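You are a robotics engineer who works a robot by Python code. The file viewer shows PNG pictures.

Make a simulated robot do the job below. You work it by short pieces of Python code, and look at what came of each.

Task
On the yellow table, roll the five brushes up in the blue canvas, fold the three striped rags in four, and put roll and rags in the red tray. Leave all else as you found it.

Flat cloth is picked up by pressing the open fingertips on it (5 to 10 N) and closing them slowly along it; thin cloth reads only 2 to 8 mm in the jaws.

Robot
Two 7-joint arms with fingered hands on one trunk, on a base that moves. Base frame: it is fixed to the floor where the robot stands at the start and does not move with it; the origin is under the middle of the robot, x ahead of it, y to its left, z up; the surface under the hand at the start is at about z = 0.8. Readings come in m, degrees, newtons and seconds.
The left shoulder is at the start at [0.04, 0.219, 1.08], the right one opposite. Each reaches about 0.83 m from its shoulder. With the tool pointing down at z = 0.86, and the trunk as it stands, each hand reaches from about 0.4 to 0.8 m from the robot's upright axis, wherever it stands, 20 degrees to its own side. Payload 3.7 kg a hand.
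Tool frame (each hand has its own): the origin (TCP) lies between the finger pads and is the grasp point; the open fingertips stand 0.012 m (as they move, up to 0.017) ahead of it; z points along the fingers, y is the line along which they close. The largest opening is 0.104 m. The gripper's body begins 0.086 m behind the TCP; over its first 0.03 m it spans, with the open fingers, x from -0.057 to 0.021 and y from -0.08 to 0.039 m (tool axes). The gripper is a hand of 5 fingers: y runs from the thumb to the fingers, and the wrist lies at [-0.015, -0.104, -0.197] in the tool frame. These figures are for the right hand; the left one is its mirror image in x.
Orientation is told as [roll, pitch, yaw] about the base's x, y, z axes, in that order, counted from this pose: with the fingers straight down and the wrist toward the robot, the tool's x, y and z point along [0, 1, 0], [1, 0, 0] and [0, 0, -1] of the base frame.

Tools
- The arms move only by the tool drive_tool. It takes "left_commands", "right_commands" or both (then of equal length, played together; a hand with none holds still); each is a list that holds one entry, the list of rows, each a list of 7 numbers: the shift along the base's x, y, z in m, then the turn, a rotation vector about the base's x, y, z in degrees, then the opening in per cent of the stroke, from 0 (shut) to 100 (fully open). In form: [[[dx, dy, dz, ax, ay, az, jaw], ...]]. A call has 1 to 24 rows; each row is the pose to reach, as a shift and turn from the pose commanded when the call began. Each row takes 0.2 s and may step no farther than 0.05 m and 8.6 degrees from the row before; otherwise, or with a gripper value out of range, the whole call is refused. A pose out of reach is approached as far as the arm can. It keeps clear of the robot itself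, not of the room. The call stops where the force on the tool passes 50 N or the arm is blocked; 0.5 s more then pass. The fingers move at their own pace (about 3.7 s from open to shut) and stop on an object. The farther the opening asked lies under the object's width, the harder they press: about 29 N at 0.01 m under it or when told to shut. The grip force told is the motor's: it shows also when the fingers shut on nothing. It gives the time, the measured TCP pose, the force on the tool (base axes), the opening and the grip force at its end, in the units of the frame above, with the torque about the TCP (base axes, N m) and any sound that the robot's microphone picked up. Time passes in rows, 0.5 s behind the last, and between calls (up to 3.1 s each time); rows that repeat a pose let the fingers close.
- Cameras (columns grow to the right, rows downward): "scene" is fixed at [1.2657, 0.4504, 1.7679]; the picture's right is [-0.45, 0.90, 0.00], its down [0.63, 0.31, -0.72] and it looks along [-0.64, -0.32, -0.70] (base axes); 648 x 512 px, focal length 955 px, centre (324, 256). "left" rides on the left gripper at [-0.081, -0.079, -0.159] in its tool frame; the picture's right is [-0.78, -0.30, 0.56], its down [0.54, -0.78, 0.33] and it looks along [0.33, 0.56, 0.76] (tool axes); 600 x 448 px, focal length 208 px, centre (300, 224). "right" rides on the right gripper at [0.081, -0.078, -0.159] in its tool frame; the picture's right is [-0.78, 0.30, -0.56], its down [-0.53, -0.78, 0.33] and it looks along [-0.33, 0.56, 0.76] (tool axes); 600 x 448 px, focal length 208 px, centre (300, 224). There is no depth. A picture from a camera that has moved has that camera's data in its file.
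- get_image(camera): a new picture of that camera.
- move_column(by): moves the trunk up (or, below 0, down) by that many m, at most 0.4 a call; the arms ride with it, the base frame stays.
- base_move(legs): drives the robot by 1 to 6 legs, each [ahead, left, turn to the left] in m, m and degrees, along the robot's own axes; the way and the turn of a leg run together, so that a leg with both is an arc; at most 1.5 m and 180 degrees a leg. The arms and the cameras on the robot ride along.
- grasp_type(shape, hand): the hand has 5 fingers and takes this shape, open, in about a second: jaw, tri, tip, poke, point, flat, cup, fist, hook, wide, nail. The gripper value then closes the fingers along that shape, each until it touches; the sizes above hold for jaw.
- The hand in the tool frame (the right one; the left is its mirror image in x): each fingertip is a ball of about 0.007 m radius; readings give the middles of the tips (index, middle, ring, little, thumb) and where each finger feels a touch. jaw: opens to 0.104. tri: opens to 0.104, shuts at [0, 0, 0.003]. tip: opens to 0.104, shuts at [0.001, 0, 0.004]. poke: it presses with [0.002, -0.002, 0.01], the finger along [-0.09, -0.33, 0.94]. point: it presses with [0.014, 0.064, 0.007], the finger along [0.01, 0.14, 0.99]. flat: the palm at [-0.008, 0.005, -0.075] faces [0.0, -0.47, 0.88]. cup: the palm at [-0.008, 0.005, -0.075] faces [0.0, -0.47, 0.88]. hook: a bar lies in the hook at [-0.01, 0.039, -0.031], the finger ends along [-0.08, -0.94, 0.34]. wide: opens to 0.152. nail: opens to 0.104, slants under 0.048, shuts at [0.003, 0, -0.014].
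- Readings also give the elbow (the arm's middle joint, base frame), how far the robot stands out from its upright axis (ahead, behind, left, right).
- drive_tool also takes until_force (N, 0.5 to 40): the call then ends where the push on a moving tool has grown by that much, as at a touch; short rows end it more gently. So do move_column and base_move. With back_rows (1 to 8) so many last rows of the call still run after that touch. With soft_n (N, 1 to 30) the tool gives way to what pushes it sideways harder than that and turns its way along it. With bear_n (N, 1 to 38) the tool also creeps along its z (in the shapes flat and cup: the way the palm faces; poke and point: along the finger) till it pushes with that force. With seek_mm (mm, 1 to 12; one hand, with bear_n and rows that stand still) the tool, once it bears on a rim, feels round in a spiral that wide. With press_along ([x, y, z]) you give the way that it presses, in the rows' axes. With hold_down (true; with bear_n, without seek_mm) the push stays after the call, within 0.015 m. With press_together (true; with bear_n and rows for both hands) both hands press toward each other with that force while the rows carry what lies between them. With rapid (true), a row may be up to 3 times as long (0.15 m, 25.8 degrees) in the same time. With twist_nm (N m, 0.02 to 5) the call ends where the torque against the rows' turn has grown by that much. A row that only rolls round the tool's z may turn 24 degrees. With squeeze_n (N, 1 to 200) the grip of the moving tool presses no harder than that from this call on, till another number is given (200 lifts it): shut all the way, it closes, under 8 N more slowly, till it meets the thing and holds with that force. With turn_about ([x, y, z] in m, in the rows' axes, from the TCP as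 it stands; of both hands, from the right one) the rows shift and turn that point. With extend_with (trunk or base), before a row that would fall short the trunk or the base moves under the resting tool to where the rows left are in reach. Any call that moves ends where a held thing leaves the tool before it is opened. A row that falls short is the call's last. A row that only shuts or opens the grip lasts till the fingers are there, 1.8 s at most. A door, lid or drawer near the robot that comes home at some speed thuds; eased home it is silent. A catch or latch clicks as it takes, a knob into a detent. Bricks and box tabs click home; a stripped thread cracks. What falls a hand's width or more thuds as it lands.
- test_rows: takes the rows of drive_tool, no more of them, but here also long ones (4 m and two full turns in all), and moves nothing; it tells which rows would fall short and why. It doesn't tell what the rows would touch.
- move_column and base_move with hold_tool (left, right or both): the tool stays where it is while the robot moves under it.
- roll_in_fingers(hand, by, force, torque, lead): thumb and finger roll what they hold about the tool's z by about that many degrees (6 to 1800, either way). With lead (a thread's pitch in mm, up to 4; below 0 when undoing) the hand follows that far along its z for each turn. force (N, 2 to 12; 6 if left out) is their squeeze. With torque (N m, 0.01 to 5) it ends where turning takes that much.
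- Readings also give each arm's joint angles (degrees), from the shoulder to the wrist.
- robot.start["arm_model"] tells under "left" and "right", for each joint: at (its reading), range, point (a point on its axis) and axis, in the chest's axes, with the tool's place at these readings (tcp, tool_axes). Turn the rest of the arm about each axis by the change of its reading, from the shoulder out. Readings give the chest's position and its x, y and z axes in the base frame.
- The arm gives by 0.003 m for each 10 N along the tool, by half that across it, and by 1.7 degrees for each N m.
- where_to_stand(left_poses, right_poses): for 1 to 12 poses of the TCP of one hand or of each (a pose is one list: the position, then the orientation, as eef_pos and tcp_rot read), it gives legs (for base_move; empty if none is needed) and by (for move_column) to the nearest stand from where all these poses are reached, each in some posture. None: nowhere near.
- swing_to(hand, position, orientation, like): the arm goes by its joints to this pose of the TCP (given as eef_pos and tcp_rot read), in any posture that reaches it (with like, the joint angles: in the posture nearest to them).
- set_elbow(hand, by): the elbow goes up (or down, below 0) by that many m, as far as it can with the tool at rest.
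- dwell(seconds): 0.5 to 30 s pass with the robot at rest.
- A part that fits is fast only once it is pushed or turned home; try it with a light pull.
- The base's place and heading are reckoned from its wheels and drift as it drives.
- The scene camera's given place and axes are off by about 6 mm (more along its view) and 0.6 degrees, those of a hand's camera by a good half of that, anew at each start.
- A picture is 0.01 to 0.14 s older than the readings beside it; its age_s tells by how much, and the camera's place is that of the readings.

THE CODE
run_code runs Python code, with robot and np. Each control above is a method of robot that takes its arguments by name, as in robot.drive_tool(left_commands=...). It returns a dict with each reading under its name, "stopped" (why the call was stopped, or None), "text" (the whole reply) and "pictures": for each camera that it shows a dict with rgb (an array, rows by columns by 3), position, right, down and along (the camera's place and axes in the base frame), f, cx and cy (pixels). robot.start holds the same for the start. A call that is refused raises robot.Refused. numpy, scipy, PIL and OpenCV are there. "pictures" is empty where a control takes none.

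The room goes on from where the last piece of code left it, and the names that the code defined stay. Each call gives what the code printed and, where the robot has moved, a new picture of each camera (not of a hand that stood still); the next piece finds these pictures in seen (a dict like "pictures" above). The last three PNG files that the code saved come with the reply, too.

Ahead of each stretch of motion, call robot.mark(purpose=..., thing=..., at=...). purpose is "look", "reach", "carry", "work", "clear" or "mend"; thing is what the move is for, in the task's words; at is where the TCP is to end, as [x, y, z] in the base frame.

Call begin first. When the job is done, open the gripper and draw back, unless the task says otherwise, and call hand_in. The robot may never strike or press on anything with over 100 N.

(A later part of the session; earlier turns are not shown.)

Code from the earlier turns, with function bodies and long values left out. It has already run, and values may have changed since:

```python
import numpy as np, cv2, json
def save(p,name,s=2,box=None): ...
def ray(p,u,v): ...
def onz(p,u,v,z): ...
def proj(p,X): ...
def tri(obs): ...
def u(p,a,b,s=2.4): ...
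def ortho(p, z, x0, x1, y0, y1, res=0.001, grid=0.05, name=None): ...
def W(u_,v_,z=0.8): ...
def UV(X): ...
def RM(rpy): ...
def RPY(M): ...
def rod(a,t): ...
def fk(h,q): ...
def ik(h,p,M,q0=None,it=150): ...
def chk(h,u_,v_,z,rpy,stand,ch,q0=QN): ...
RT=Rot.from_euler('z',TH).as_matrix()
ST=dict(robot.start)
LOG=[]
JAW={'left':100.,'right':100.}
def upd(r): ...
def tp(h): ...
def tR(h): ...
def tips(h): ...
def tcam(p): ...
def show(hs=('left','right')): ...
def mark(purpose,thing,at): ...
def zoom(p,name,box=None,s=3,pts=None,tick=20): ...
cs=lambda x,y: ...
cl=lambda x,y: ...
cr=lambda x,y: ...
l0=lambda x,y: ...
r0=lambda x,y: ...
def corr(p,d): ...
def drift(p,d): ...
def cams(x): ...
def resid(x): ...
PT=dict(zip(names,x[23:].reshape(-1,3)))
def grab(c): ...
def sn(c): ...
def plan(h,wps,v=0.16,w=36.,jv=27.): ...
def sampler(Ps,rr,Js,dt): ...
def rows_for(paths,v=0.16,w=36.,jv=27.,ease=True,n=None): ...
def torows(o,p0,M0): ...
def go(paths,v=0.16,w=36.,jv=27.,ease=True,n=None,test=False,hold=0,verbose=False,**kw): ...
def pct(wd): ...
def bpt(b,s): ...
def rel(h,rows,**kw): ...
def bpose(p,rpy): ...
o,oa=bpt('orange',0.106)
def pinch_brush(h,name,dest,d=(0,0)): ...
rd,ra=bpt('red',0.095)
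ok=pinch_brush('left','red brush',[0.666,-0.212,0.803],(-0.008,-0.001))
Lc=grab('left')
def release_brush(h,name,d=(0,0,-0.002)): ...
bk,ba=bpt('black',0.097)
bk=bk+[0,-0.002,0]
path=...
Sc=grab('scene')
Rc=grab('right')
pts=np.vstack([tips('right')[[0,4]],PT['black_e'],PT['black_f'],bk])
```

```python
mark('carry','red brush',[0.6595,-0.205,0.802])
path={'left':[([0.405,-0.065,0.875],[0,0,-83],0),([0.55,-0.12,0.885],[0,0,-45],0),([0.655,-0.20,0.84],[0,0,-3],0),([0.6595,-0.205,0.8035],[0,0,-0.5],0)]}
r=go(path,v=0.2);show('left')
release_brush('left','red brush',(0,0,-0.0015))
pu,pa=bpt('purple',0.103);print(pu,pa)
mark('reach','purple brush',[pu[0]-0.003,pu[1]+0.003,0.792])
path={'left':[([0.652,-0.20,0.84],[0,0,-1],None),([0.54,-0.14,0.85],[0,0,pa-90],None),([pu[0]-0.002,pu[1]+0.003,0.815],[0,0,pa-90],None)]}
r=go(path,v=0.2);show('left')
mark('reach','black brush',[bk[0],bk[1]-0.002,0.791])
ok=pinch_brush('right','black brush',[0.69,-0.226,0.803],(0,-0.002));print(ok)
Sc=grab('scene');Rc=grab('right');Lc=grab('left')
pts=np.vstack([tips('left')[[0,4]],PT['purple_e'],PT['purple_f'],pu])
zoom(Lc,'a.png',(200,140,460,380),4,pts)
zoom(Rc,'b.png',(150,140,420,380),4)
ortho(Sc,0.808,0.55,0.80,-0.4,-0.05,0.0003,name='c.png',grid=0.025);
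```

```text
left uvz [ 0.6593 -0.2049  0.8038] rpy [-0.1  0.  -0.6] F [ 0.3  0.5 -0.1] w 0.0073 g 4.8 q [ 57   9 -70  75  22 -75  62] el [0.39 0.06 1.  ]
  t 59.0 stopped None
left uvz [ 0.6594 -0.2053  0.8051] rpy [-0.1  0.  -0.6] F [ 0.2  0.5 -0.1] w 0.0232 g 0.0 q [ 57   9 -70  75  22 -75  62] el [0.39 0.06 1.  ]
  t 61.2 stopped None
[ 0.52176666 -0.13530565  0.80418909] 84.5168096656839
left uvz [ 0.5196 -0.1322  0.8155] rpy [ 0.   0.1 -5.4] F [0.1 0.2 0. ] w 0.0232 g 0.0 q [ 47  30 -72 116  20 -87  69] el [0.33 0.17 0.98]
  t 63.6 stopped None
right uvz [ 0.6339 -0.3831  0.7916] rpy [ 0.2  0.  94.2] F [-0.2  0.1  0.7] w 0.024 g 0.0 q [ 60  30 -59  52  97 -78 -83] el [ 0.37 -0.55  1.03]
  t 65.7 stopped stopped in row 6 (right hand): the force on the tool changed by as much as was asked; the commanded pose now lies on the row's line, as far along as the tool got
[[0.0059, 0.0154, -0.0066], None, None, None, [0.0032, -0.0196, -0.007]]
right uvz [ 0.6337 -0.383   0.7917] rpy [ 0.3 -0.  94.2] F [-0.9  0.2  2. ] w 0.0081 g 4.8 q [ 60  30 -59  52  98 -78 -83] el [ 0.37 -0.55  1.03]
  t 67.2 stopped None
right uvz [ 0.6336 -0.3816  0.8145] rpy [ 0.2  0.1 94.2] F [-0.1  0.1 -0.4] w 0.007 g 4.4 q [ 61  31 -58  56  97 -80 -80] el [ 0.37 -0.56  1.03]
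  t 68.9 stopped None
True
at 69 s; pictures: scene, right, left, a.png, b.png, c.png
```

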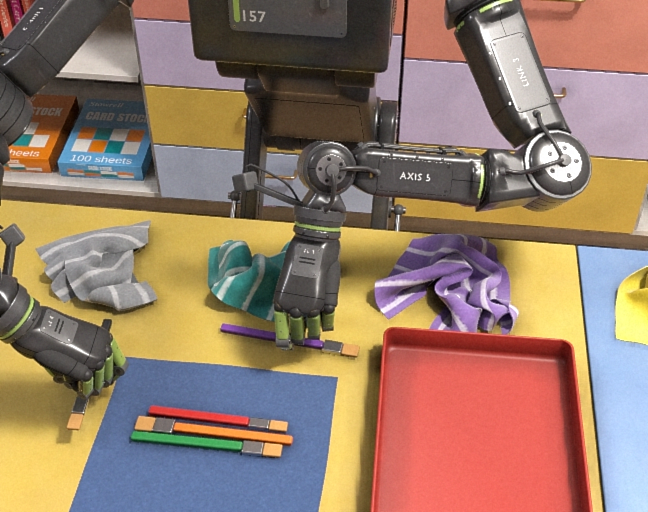

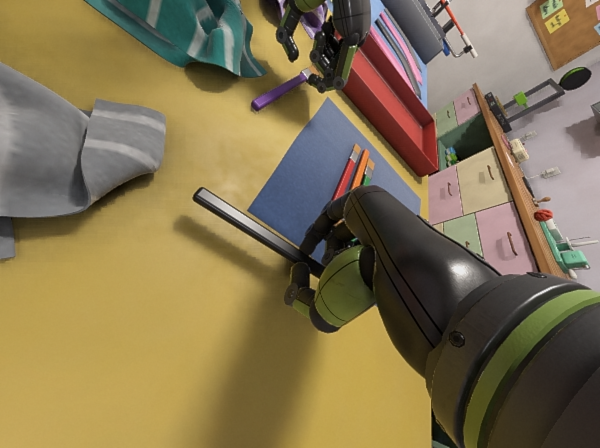

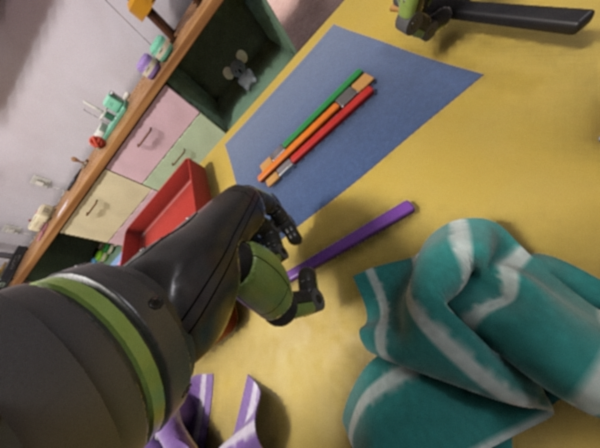

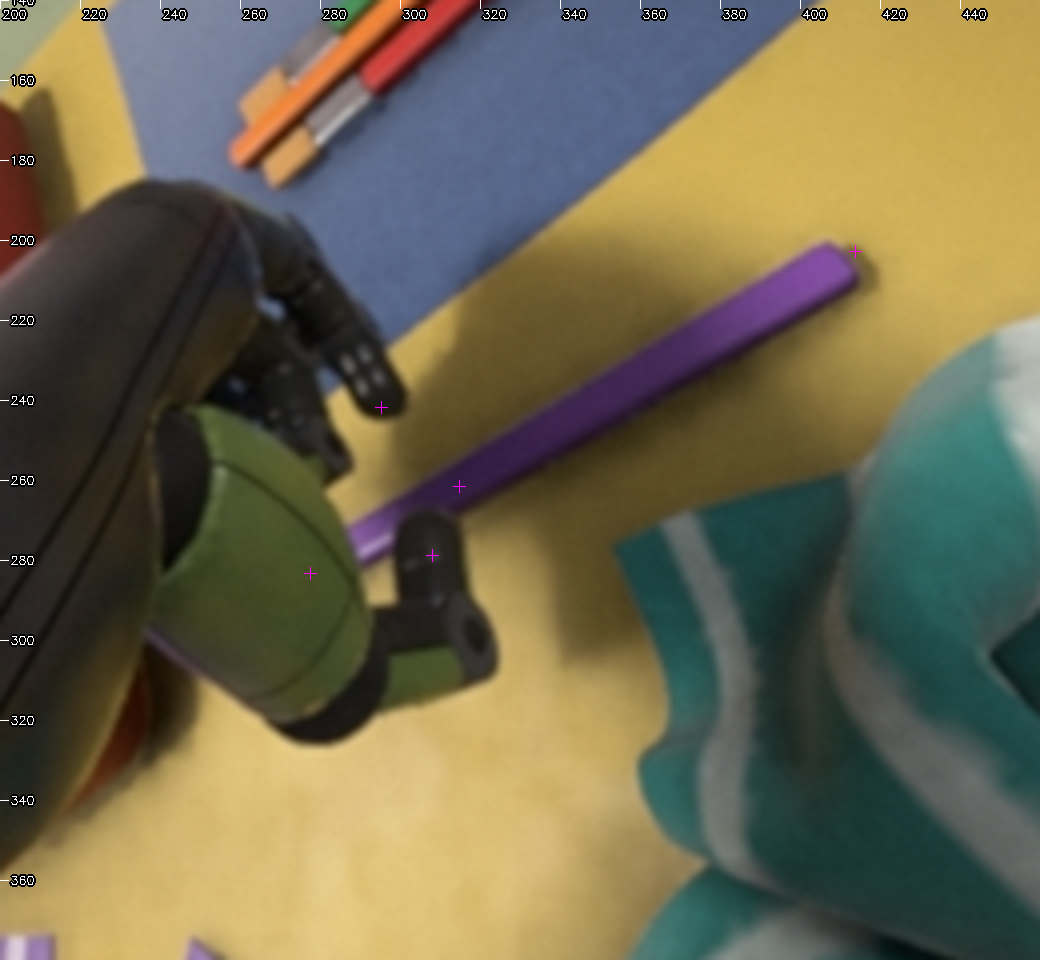

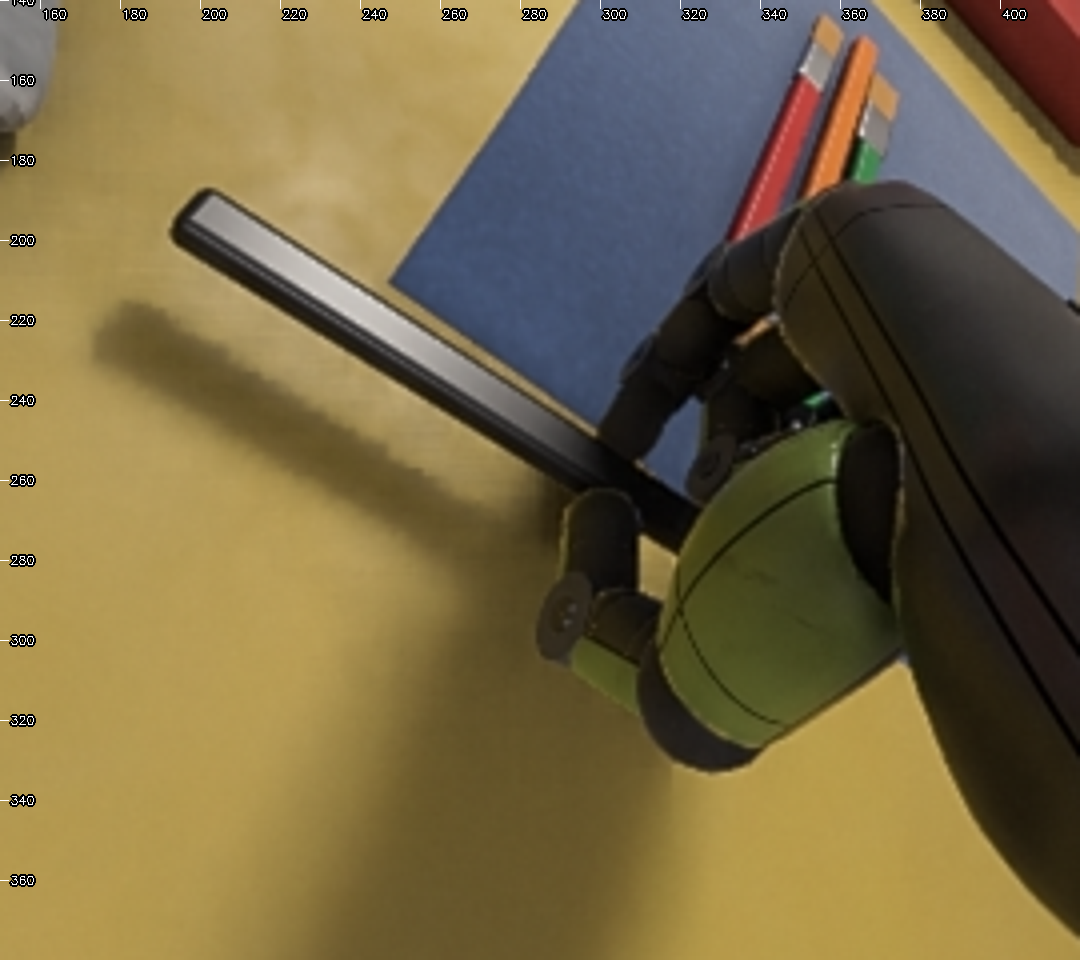

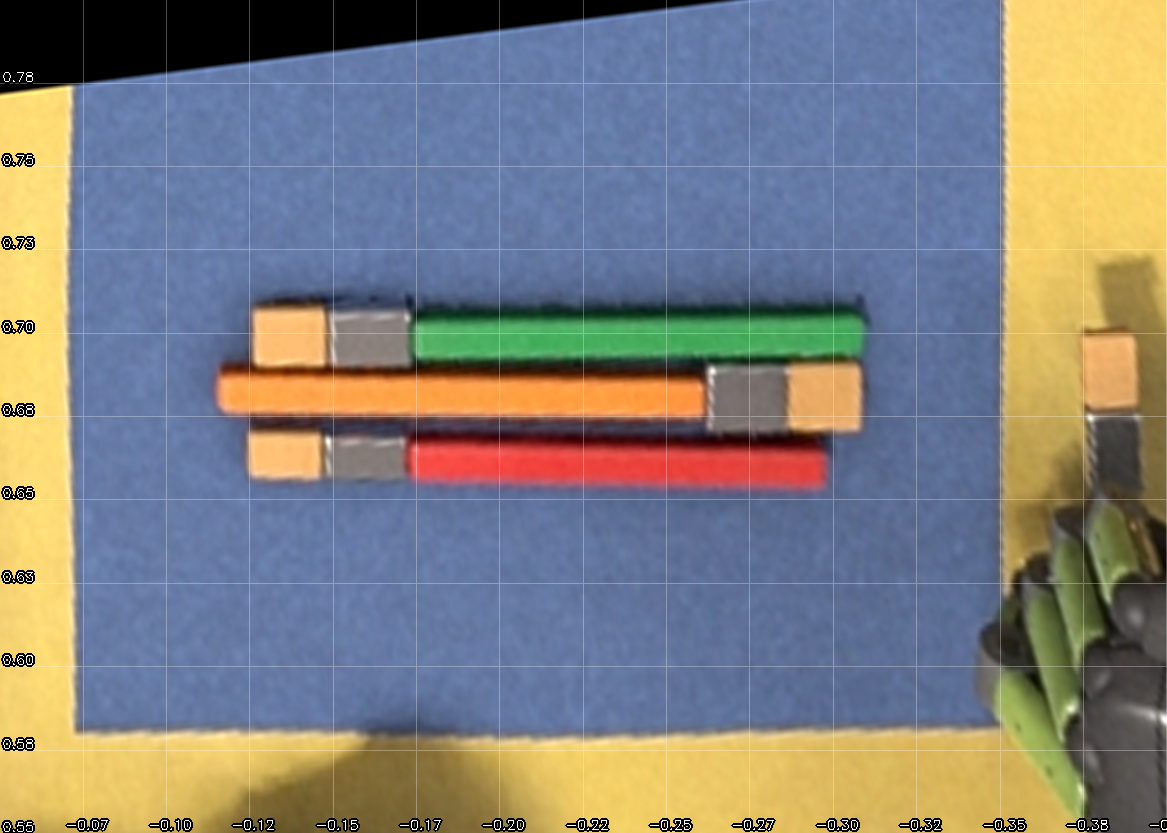

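```python
mark('reach','purple brush',[pu[0]-0.003,pu[1]+0.003,0.792])
ok=pinch_brush('left','purple brush',[0.669,-0.198,0.803],(-0.001,0));print(ok)
mark('carry','black brush',[0.690,-0.228,0.802])
path={'right':[([0.64,-0.37,0.845],[0,0,88],0),([0.67,-0.29,0.855],[0,0,40],0),([0.689,-0.231,0.83],[0,0,3],0),([0.690,-0.228,0.8045],[0,0,0.5],0)]}
r=go(path,v=0.2);show('right')
release_brush('right','black brush',(0,0,-0.0015))
if ok:
    mark('clear','black brush',[0.60,-0.40,0.88])
    r=go({'right':[([0.688,-0.232,0.845],[0,0,0],None),([0.60,-0.41,0.88],[0,0,5],None)]},v=0.2)
    mark('carry','purple brush',[0.669,-0.198,0.803])
    r=go({'left':[([0.535,-0.138,0.845],[0,0,-5],0),([0.66,-0.194,0.84],[0,0,0],0),([0.669,-0.198,0.806],[0,0,0],0)]},v=0.2);show()
Sc=grab('scene');Lc=grab('left')
zoom(Lc,'a.png',(200,140,460,380),4)
ortho(Sc,0.815,0.55,0.80,-0.4,-0.05,0.0003,name='c.png',grid=0.025);
```

```text
left uvz [ 0.5192 -0.1324  0.7911] rpy [ 0.   0.1 -5.4] F [ 0.1 -0.   1.1] w 0.0235 g 0.1 q [ 45  30 -73 114  17 -84  70] el [0.32 0.17 0.96]
  t 71.0 stopped stopped in row 7 (left hand): the force on the tool changed by as much as was asked; the commanded pose now lies on the row's line, as far along as the tool got
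[[-0.0058, 0.0145, -0.0061], None, None, None, None]
left uvz [ 0.5193 -0.1323  0.7905] rpy [ 0.  -0.1 -5.4] F [0.3 0.1 4. ] w 0.0081 g 4.7 q [ 45  30 -73 114  17 -84  70] el [0.32 0.17 0.96]
  t 72.9 stopped None
left uvz [ 0.5185 -0.1326  0.8131] rpy [ 0.   0.1 -5.4] F [ 0.2  0.2 -0.2] w 0.0078 g 5.2 q [ 46  30 -71 116  19 -87  69] el [0.33 0.17 0.97]
  t 73.9 stopped None
True
right uvz [ 0.6903 -0.2285  0.8046] rpy [-0.1 -0.   0.5] F [-0.3  0.2 -0.3] w 0.0073 g 5.5 q [ 58  13 -67  72  26 -70  56] el [ 0.39 -0.47  1.  ]
  t 77.9 stopped None
right uvz [ 0.69   -0.2286  0.8069] rpy [-0.1  0.   0.6] F [0.2 0.2 0.1] w 0.0232 g 0.0 q [ 58  13 -67  73  26 -71  56] el [ 0.39 -0.47  1.  ]
  t 80.1 stopped None
left uvz [ 0.6691 -0.1975  0.8062] rpy [ 0.2 -0.2 -0.1] F [0.3 0.1 1.8] w 0.007 g 5.1 q [ 57   9 -68  74  22 -74  61] el [0.39 0.06 1.  ]
right uvz [ 0.5994 -0.4103  0.8786] rpy [0.1 0.3 4.9] F [0.2 0.2 0. ] w 0.0232 g 0.0 q [ 53  51 -58 110  42 -73  48] el [ 0.3  -0.65  1.04]
  t 85.5 stopped None
at 86 s; pictures: scene, right, left, a.png, c.png
```

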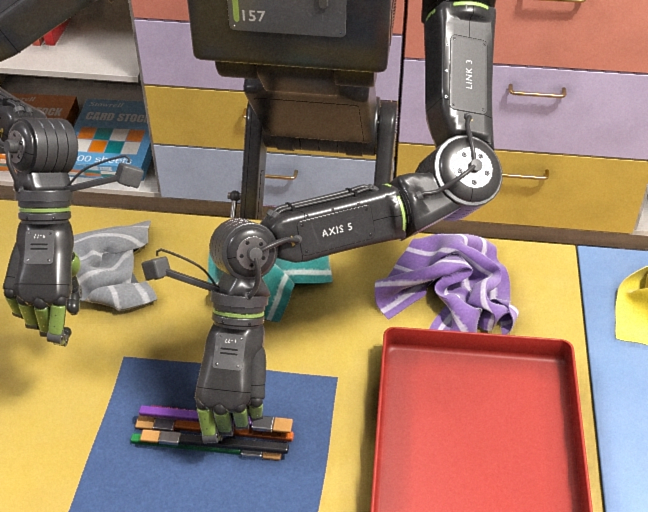

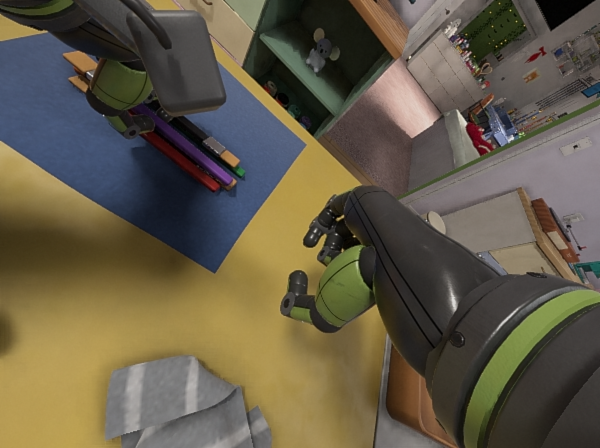

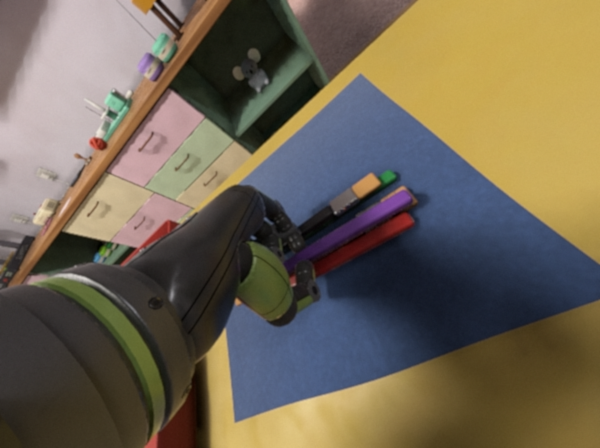

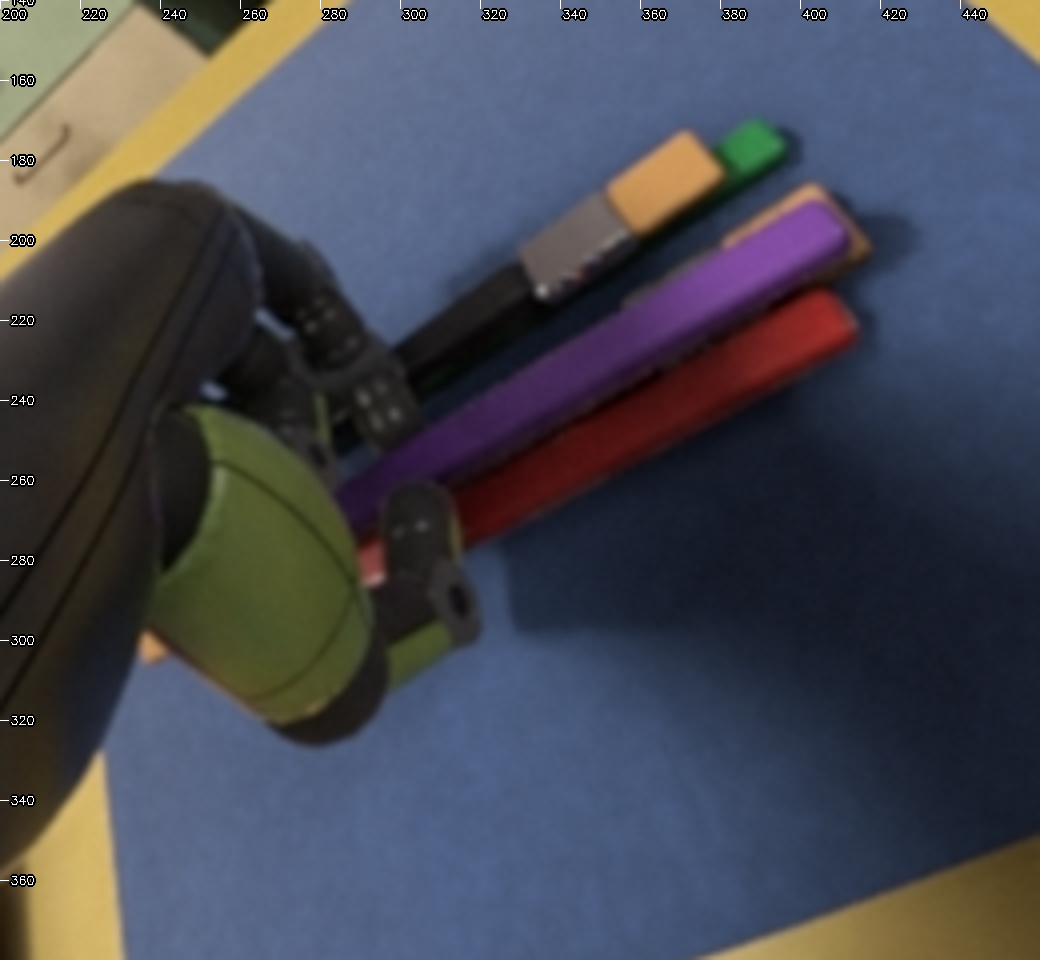

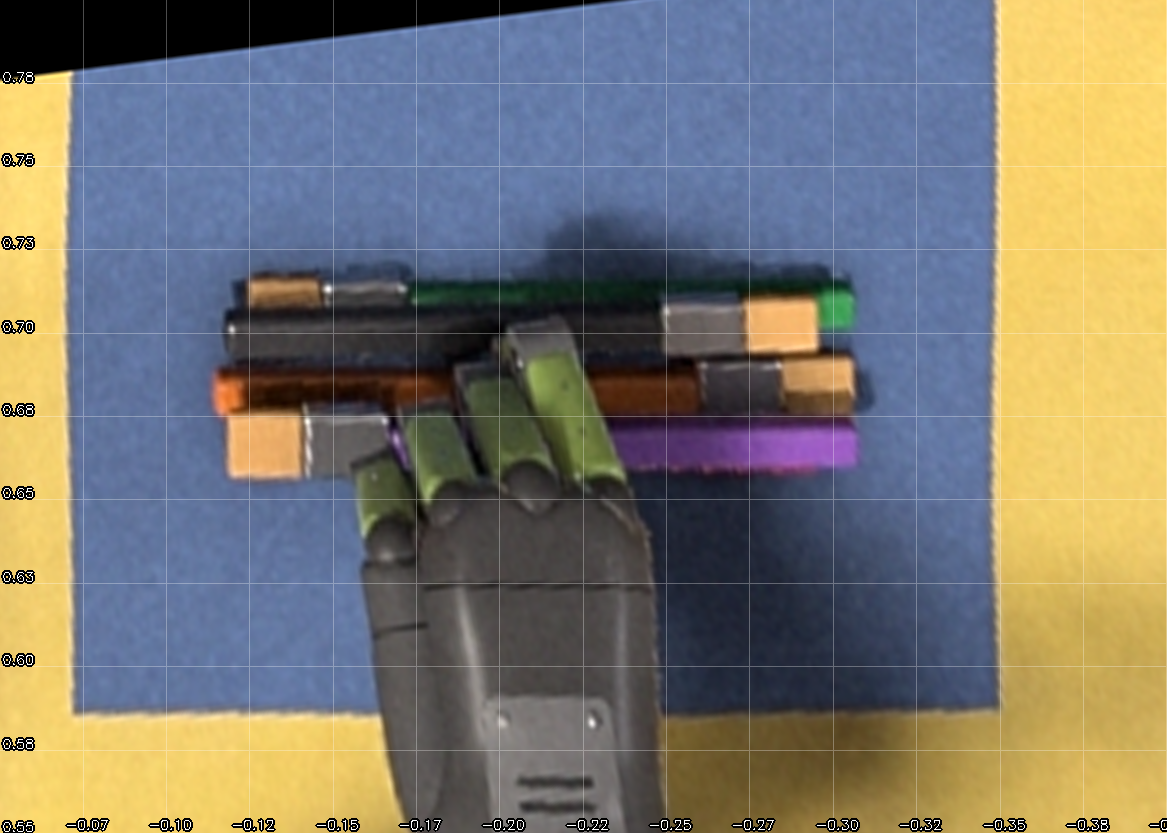

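```python
mark('clear','purple brush',[0.66,-0.19,0.85])
r=rel('left',[(0,0,0.001,pct(0.014)),(0,0,0.003,pct(0.018)),(0,0,0.005,pct(0.018))])
mark('reach','blue canvas',[0.598,-0.112,0.812])
r=go({'left':[([0.665,-0.195,0.845],[0,0,0],None),([0.615,-0.115,0.88],[0,0,-8],None)]},v=0.2)
r=upd(robot.grasp_type(shape='jaw',hand='left'));r=upd(robot.grasp_type(shape='jaw',hand='right'));JAW.update(left=100.,right=100.)
show()
path={'left':[([0.596,-0.112,0.845],[0,0,-8],pct(0.04)),([0.596,-0.112,0.822],[0,0,-8],pct(0.028))],
      'right':[([0.598,-0.322,0.845],[0,0,8],pct(0.04)),([0.598,-0.32,0.822],[0,0,8],pct(0.028))]}
r=go(path,test=True)
Sc=grab('scene');ortho(Sc,0.812,0.55,0.80,-0.4,-0.05,0.0003,name='c.png',grid=0.025);
```

```text
left uvz [ 0.6148 -0.1153  0.8807] rpy [-0.2 -0.1 -7.8] F [0.1 0.2 0.1] w 0.1018 g 0.1 q [ 57  28 -63 102  34 -82  54] el [0.37 0.16 1.01]
right uvz [ 0.5995 -0.41    0.8786] rpy [0.1 0.3 4.9] F [-0.  -0.1  0.1] w 0.0972 g 0.0 q [ 53  51 -58 110  42 -73  48] el [ 0.3  -0.65  1.04]
  t 90.1 stopped None
15 rows: every row is in reach
left fingertips at the last pose, as now bent (base frame): [[0.658, 0.097, 0.819], [0.655, 0.114, 0.818], [0.653, 0.131, 0.822], [0.645, 0.143, 0.84], [0.541, 0.08, 0.82]]
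right fingertips at the last pose, as now bent (base frame): [[0.718, -0.073, 0.819], [0.727, -0.087, 0.819], [0.735, -0.102, 0.823], [0.74, -0.118, 0.842], [0.618, -0.131, 0.82]]
at 91 s; pictures: scene, right, left, c.png
```

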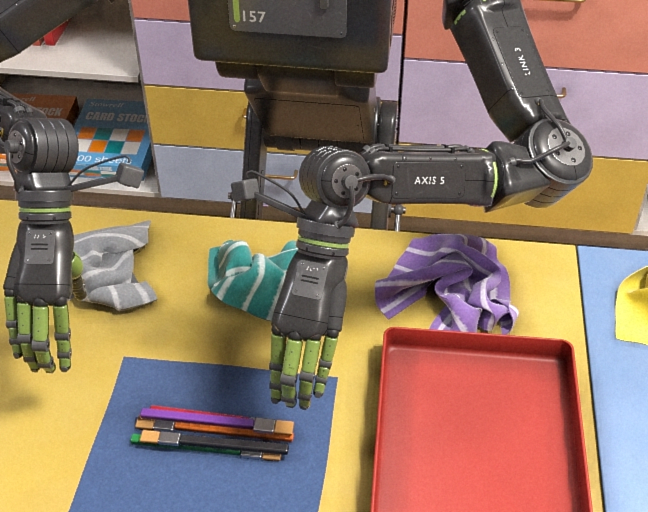

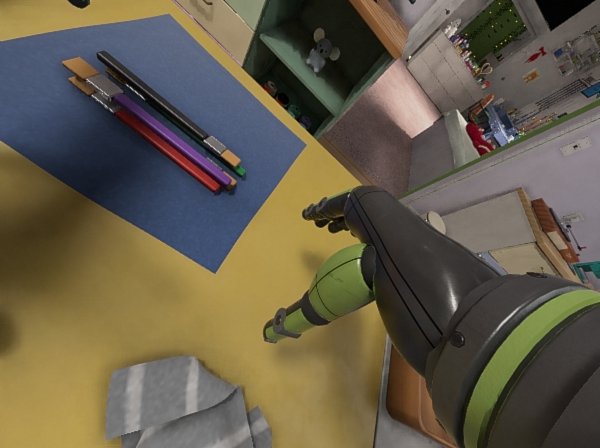

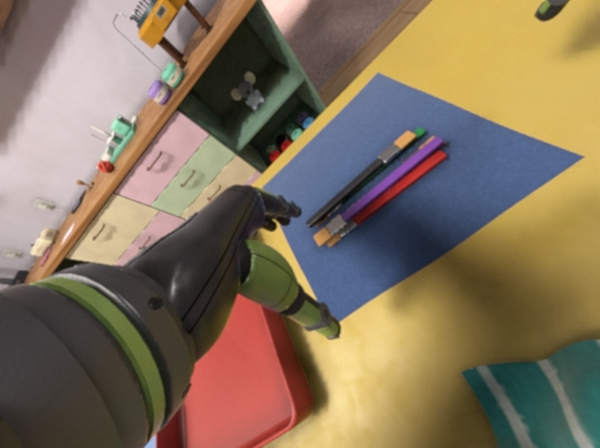

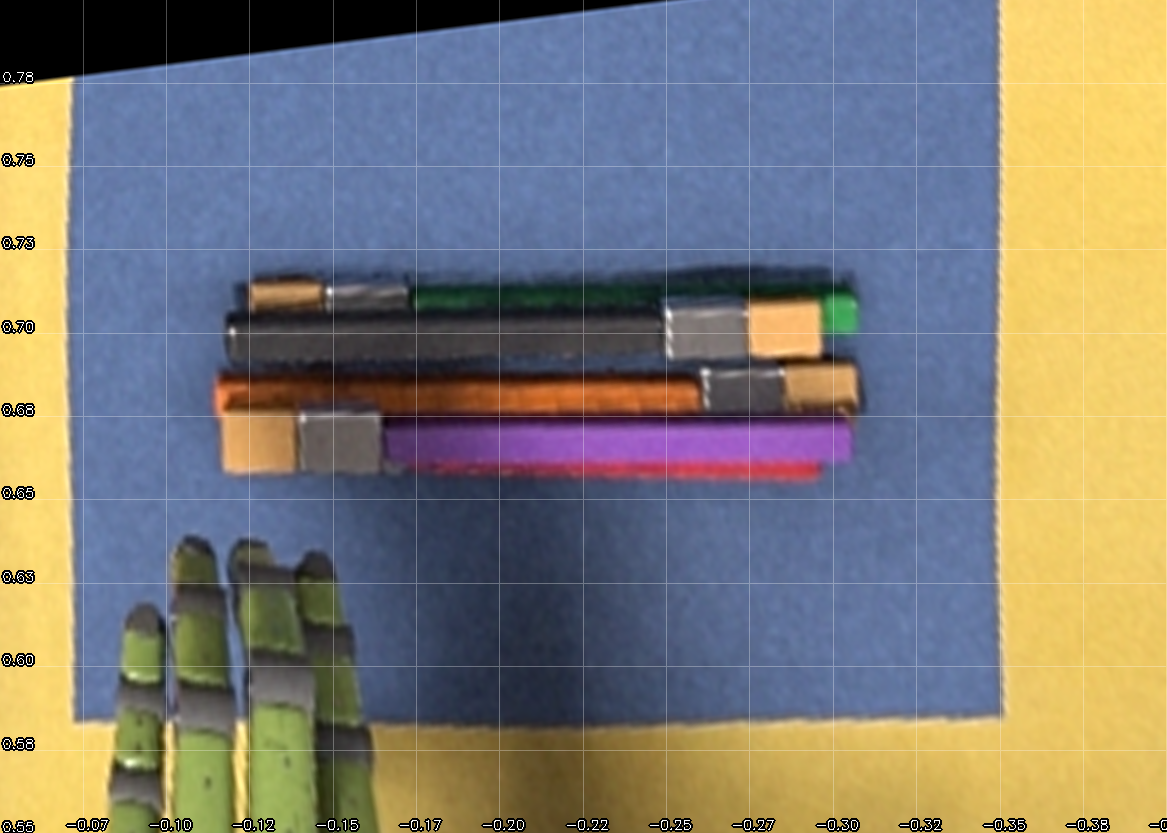

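```python
path={'left':[([0.596,-0.112,0.845],[0,0,-8],pct(0.04)),([0.595,-0.112,0.822],[0,0,-8],pct(0.028))],
      'right':[([0.598,-0.322,0.845],[0,0,8],pct(0.04)),([0.598,-0.32,0.822],[0,0,8],pct(0.028))]}
r=go(path);show()
for h in('left','right'): print(ST[h+'_fingertips']);print(tips(h).round(4))
Sc=grab('scene');Rc=grab('right');Lc=grab('left')
def drop(P_,z=0.80): P_=np.array(P_).copy();P_[:,2]=z;return P_
zoom(Lc,'a.png',(200,140,460,380),4,np.vstack([drop(tips('left')[[0,1,4]])]))
zoom(Rc,'b.png',(150,140,420,380),4,np.vstack([drop(tips('right')[[0,1,4]])]));
```

```text
left uvz [ 0.5953 -0.1114  0.8219] rpy [-0.2 -0.1 -8.4] F [-0.   0.2  0.1] w 0.0286 g 0.1 q [ 51  30 -66 103  27 -76  56] el [0.35 0.17 0.99]
right uvz [ 0.5984 -0.3194  0.8224] rpy [ 0.2 -0.3  7.7] F [ 0.1  0.2 -0.1] w 0.0284 g 0.0 q [ 49  37 -64 105  30 -73  54] el [ 0.33 -0.59  1.  ]
  t 96.9 stopped None
[[-0.0056, 0.0207, 0.0035], [0.0106, 0.0213, 0.004], [0.0265, 0.0213, -0.0001], [0.043, 0.0242, -0.0117], [0.0002, -0.0218, 0.0022]]
[[ 0.615  -0.12    0.8185]
 [ 0.618  -0.1041  0.8179]
 [ 0.6203 -0.0883  0.8219]
 [ 0.6255 -0.0724  0.8335]
 [ 0.5738 -0.1081  0.8197]]
[[0.0064, 0.0211, 0.0044], [-0.0111, 0.0214, 0.0043], [-0.0272, 0.0225, 0.0], [-0.0423, 0.0234, -0.0121], [-0.0002, -0.0214, 0.0032]]
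[[ 0.6184 -0.3102  0.8181]
 [ 0.6211 -0.3275  0.8182]
 [ 0.6243 -0.3434  0.8224]
 [ 0.6272 -0.3582  0.8345]
 [ 0.5772 -0.3225  0.8191]]
at 97 s; pictures: scene, right, left, a.png, b.png
```

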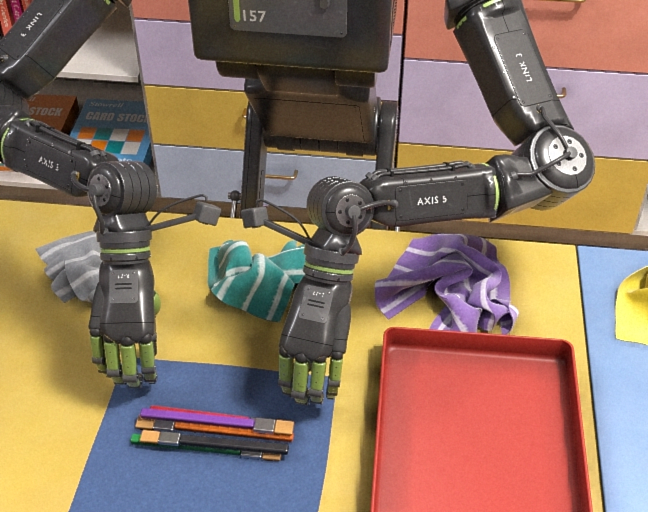

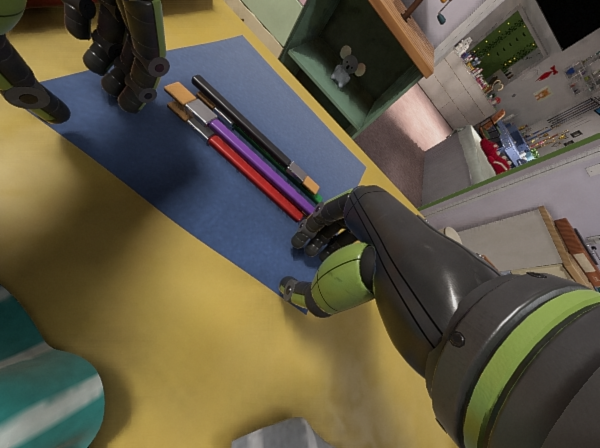

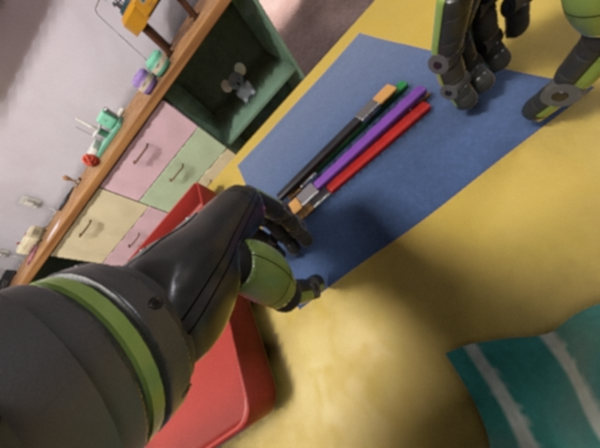

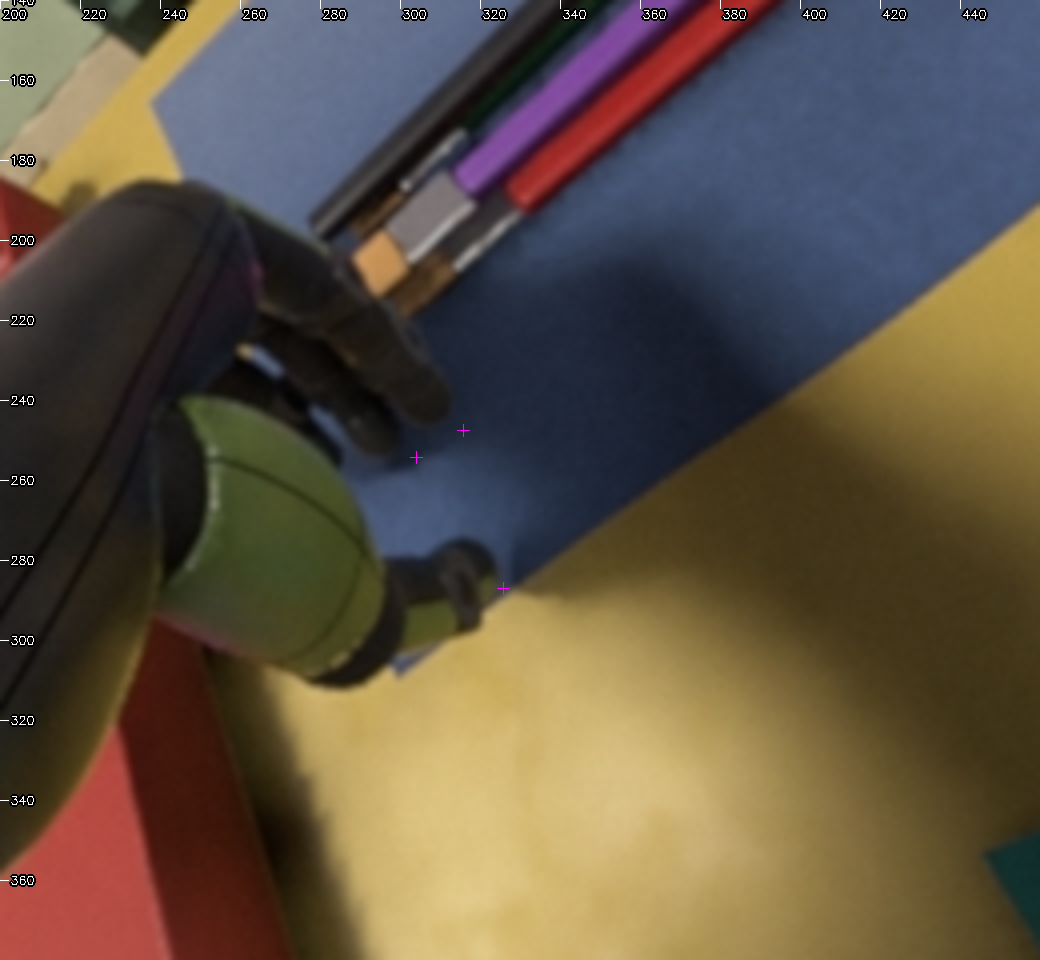

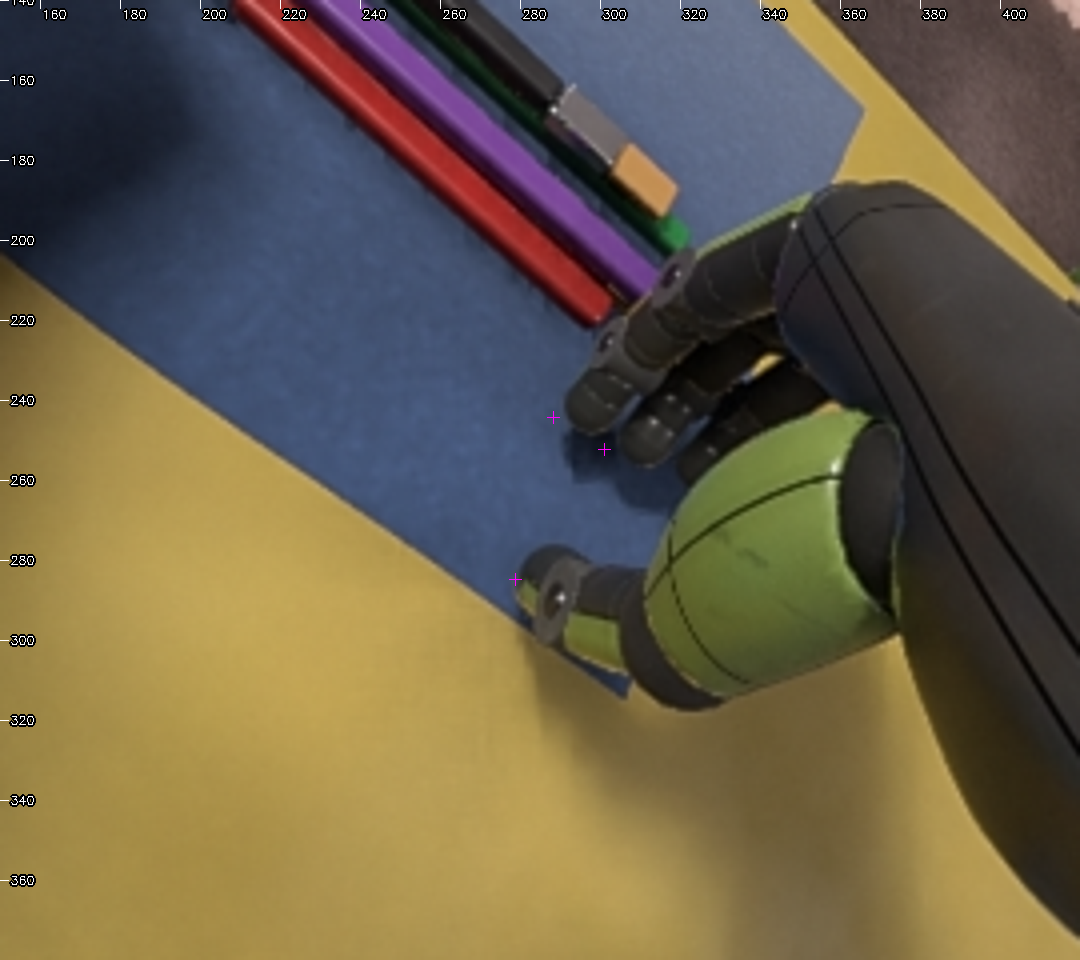

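```python
def rel2(rows,**kw):
    cm={h+'_commands':[[[float(a) for a in np.r_[RT@np.array(q[:3],float),0,0,0,q[3]]] for q in rr]] for h,rr in rows.items()}
    r=upd(robot.drive_tool(**cm,**kw));LOG.append(r['text'])
    for h,rr in rows.items(): JAW[h]=rr[-1][3]
    return r
j=JAW['left']
r=rel2({'left':[(0.002,0,-0.007,j),(0.002,0,-0.0105,j)],'right':[(-0.003,0,-0.007,j),(-0.003,0,-0.0105,j)]});show()
mark('work','blue canvas',[0.597,-0.112,0.809])
js=[j]*4+list(np.linspace(j,0,11)[1:])+[0,0]
r=rel2({h:[(0,0,0,float(a)) for a in js] for h in('left','right')},bear_n=7,squeeze_n=200);print(r['text']);show()
Sc=grab('scene');Rc=grab('right');Lc=grab('left')
zoom(Lc,'a.png',(200,60,560,380),4)
zoom(Rc,'b.png',(40,60,400,380),4)
zoom(Sc,'c.png',(60,320,380,480),5);
```

```text
left uvz [ 0.597  -0.1119  0.8115] rpy [-0.2  0.  -8.4] F [0.  0.4 0.1] w 0.0286 g 0.1 q [ 50  30 -67 102  26 -75  56] el [0.34 0.17 0.99]
right uvz [ 0.5955 -0.3205  0.812 ] rpy [ 0.1 -0.3  7.7] F [0.  0.1 0.2] w 0.0284 g 0.0 q [ 48  38 -64 105  29 -72  54] el [ 0.32 -0.59  0.99]
  t 97.8 stopped None
t: 103.2
left_eef_pos: [0.6025, 0.0926, 0.8094]
left_tcp_rot: [-0.1, -0.4, 11.0]
left_contact_force: [0.0, -0.2, 4.1]
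left_mean force: [0.61, 0.16, 6.15]
left_ft_torque: [-0.04, 0.01, -0.04]
left_width: 0.0
left_grip_force: 0.1
left_shape: jaw
left_fingertips: [[-0.0066, 0.0051, 0.0045], [0.012, 0.0027, 0.0036], [0.0264, -0.0002, 0.0011], [0.043, 0.0017, -0.0124], [0.0009, 0.0098, -0.0023]]
left_joint angles: [49.6, 29.8, -66.6, 101.0, 25.8, -74.4, 56.1]
left_elbow: [0.267, 0.2721, 0.9839]
right_eef_pos: [0.6677, -0.1031, 0.8087]
right_tcp_rot: [0.2, -0.7, 27.3]
right_contact_force: [0.6, 0.2, 1.9]
right_mean force: [0.1, 0.47, 6.17]
right_ft_torque: [-0.02, -0.01, -0.02]
right_width: 0.0027
right_grip_force: 28.8
right_shape: jaw
right_fingertips: [[0.0059, 0.0097, 0.0039], [-0.0107, 0.0068, 0.0025], [-0.0273, 0.0053, 0.0003], [-0.0428, 0.0075, -0.0118], [-0.0001, -0.0003, -0.0005]]
right_joint angles: [47.5, 37.0, -64.2, 104.3, 27.9, -71.2, 53.9]
right_elbow: [0.4981, -0.4481, 0.9901]
left joints allow a turn about the tool's z of: [150.0, -150.0]
right joints allow a turn about the tool's z of: [140.0, -190.0]
trunk travel left (down, up): [-0.399, 0.072]
robot x, y, heading: [0.144, -0.1536, 19.4]
stands out: [0.57, 0.34, 0.43, 0.47]
chest position: [0.1419, -0.1544, 1.1618]
chest axes: [[0.9435, 0.3315, -0.0017], [-0.3315, 0.9435, 0.0005], [0.0017, 0.0001, 1.0]]
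stopped in row 16 (left hand): the held thing left the tool; the commanded pose is now the measured one
left uvz [ 0.5992 -0.1117  0.8094] rpy [-0.1 -0.4 -8.3] F [-0.1 -0.2  4.1] w 0.0 g 0.1 q [ 50  30 -67 101  26 -74  56] el [0.34 0.17 0.98]
right uvz [ 0.5961 -0.318   0.8087] rpy [ 0.2 -0.7  8. ] F [ 0.6 -0.   1.9] w 0.0027 g 28.8 q [ 48  37 -64 104  28 -71  54] el [ 0.32 -0.59  0.99]
  t 103.2 stopped stopped in row 16 (left hand): the held thing left the tool; the commanded pose is now the measured one
at 105 s; pictures: scene, right, left, a.png, b.png, c.png
```

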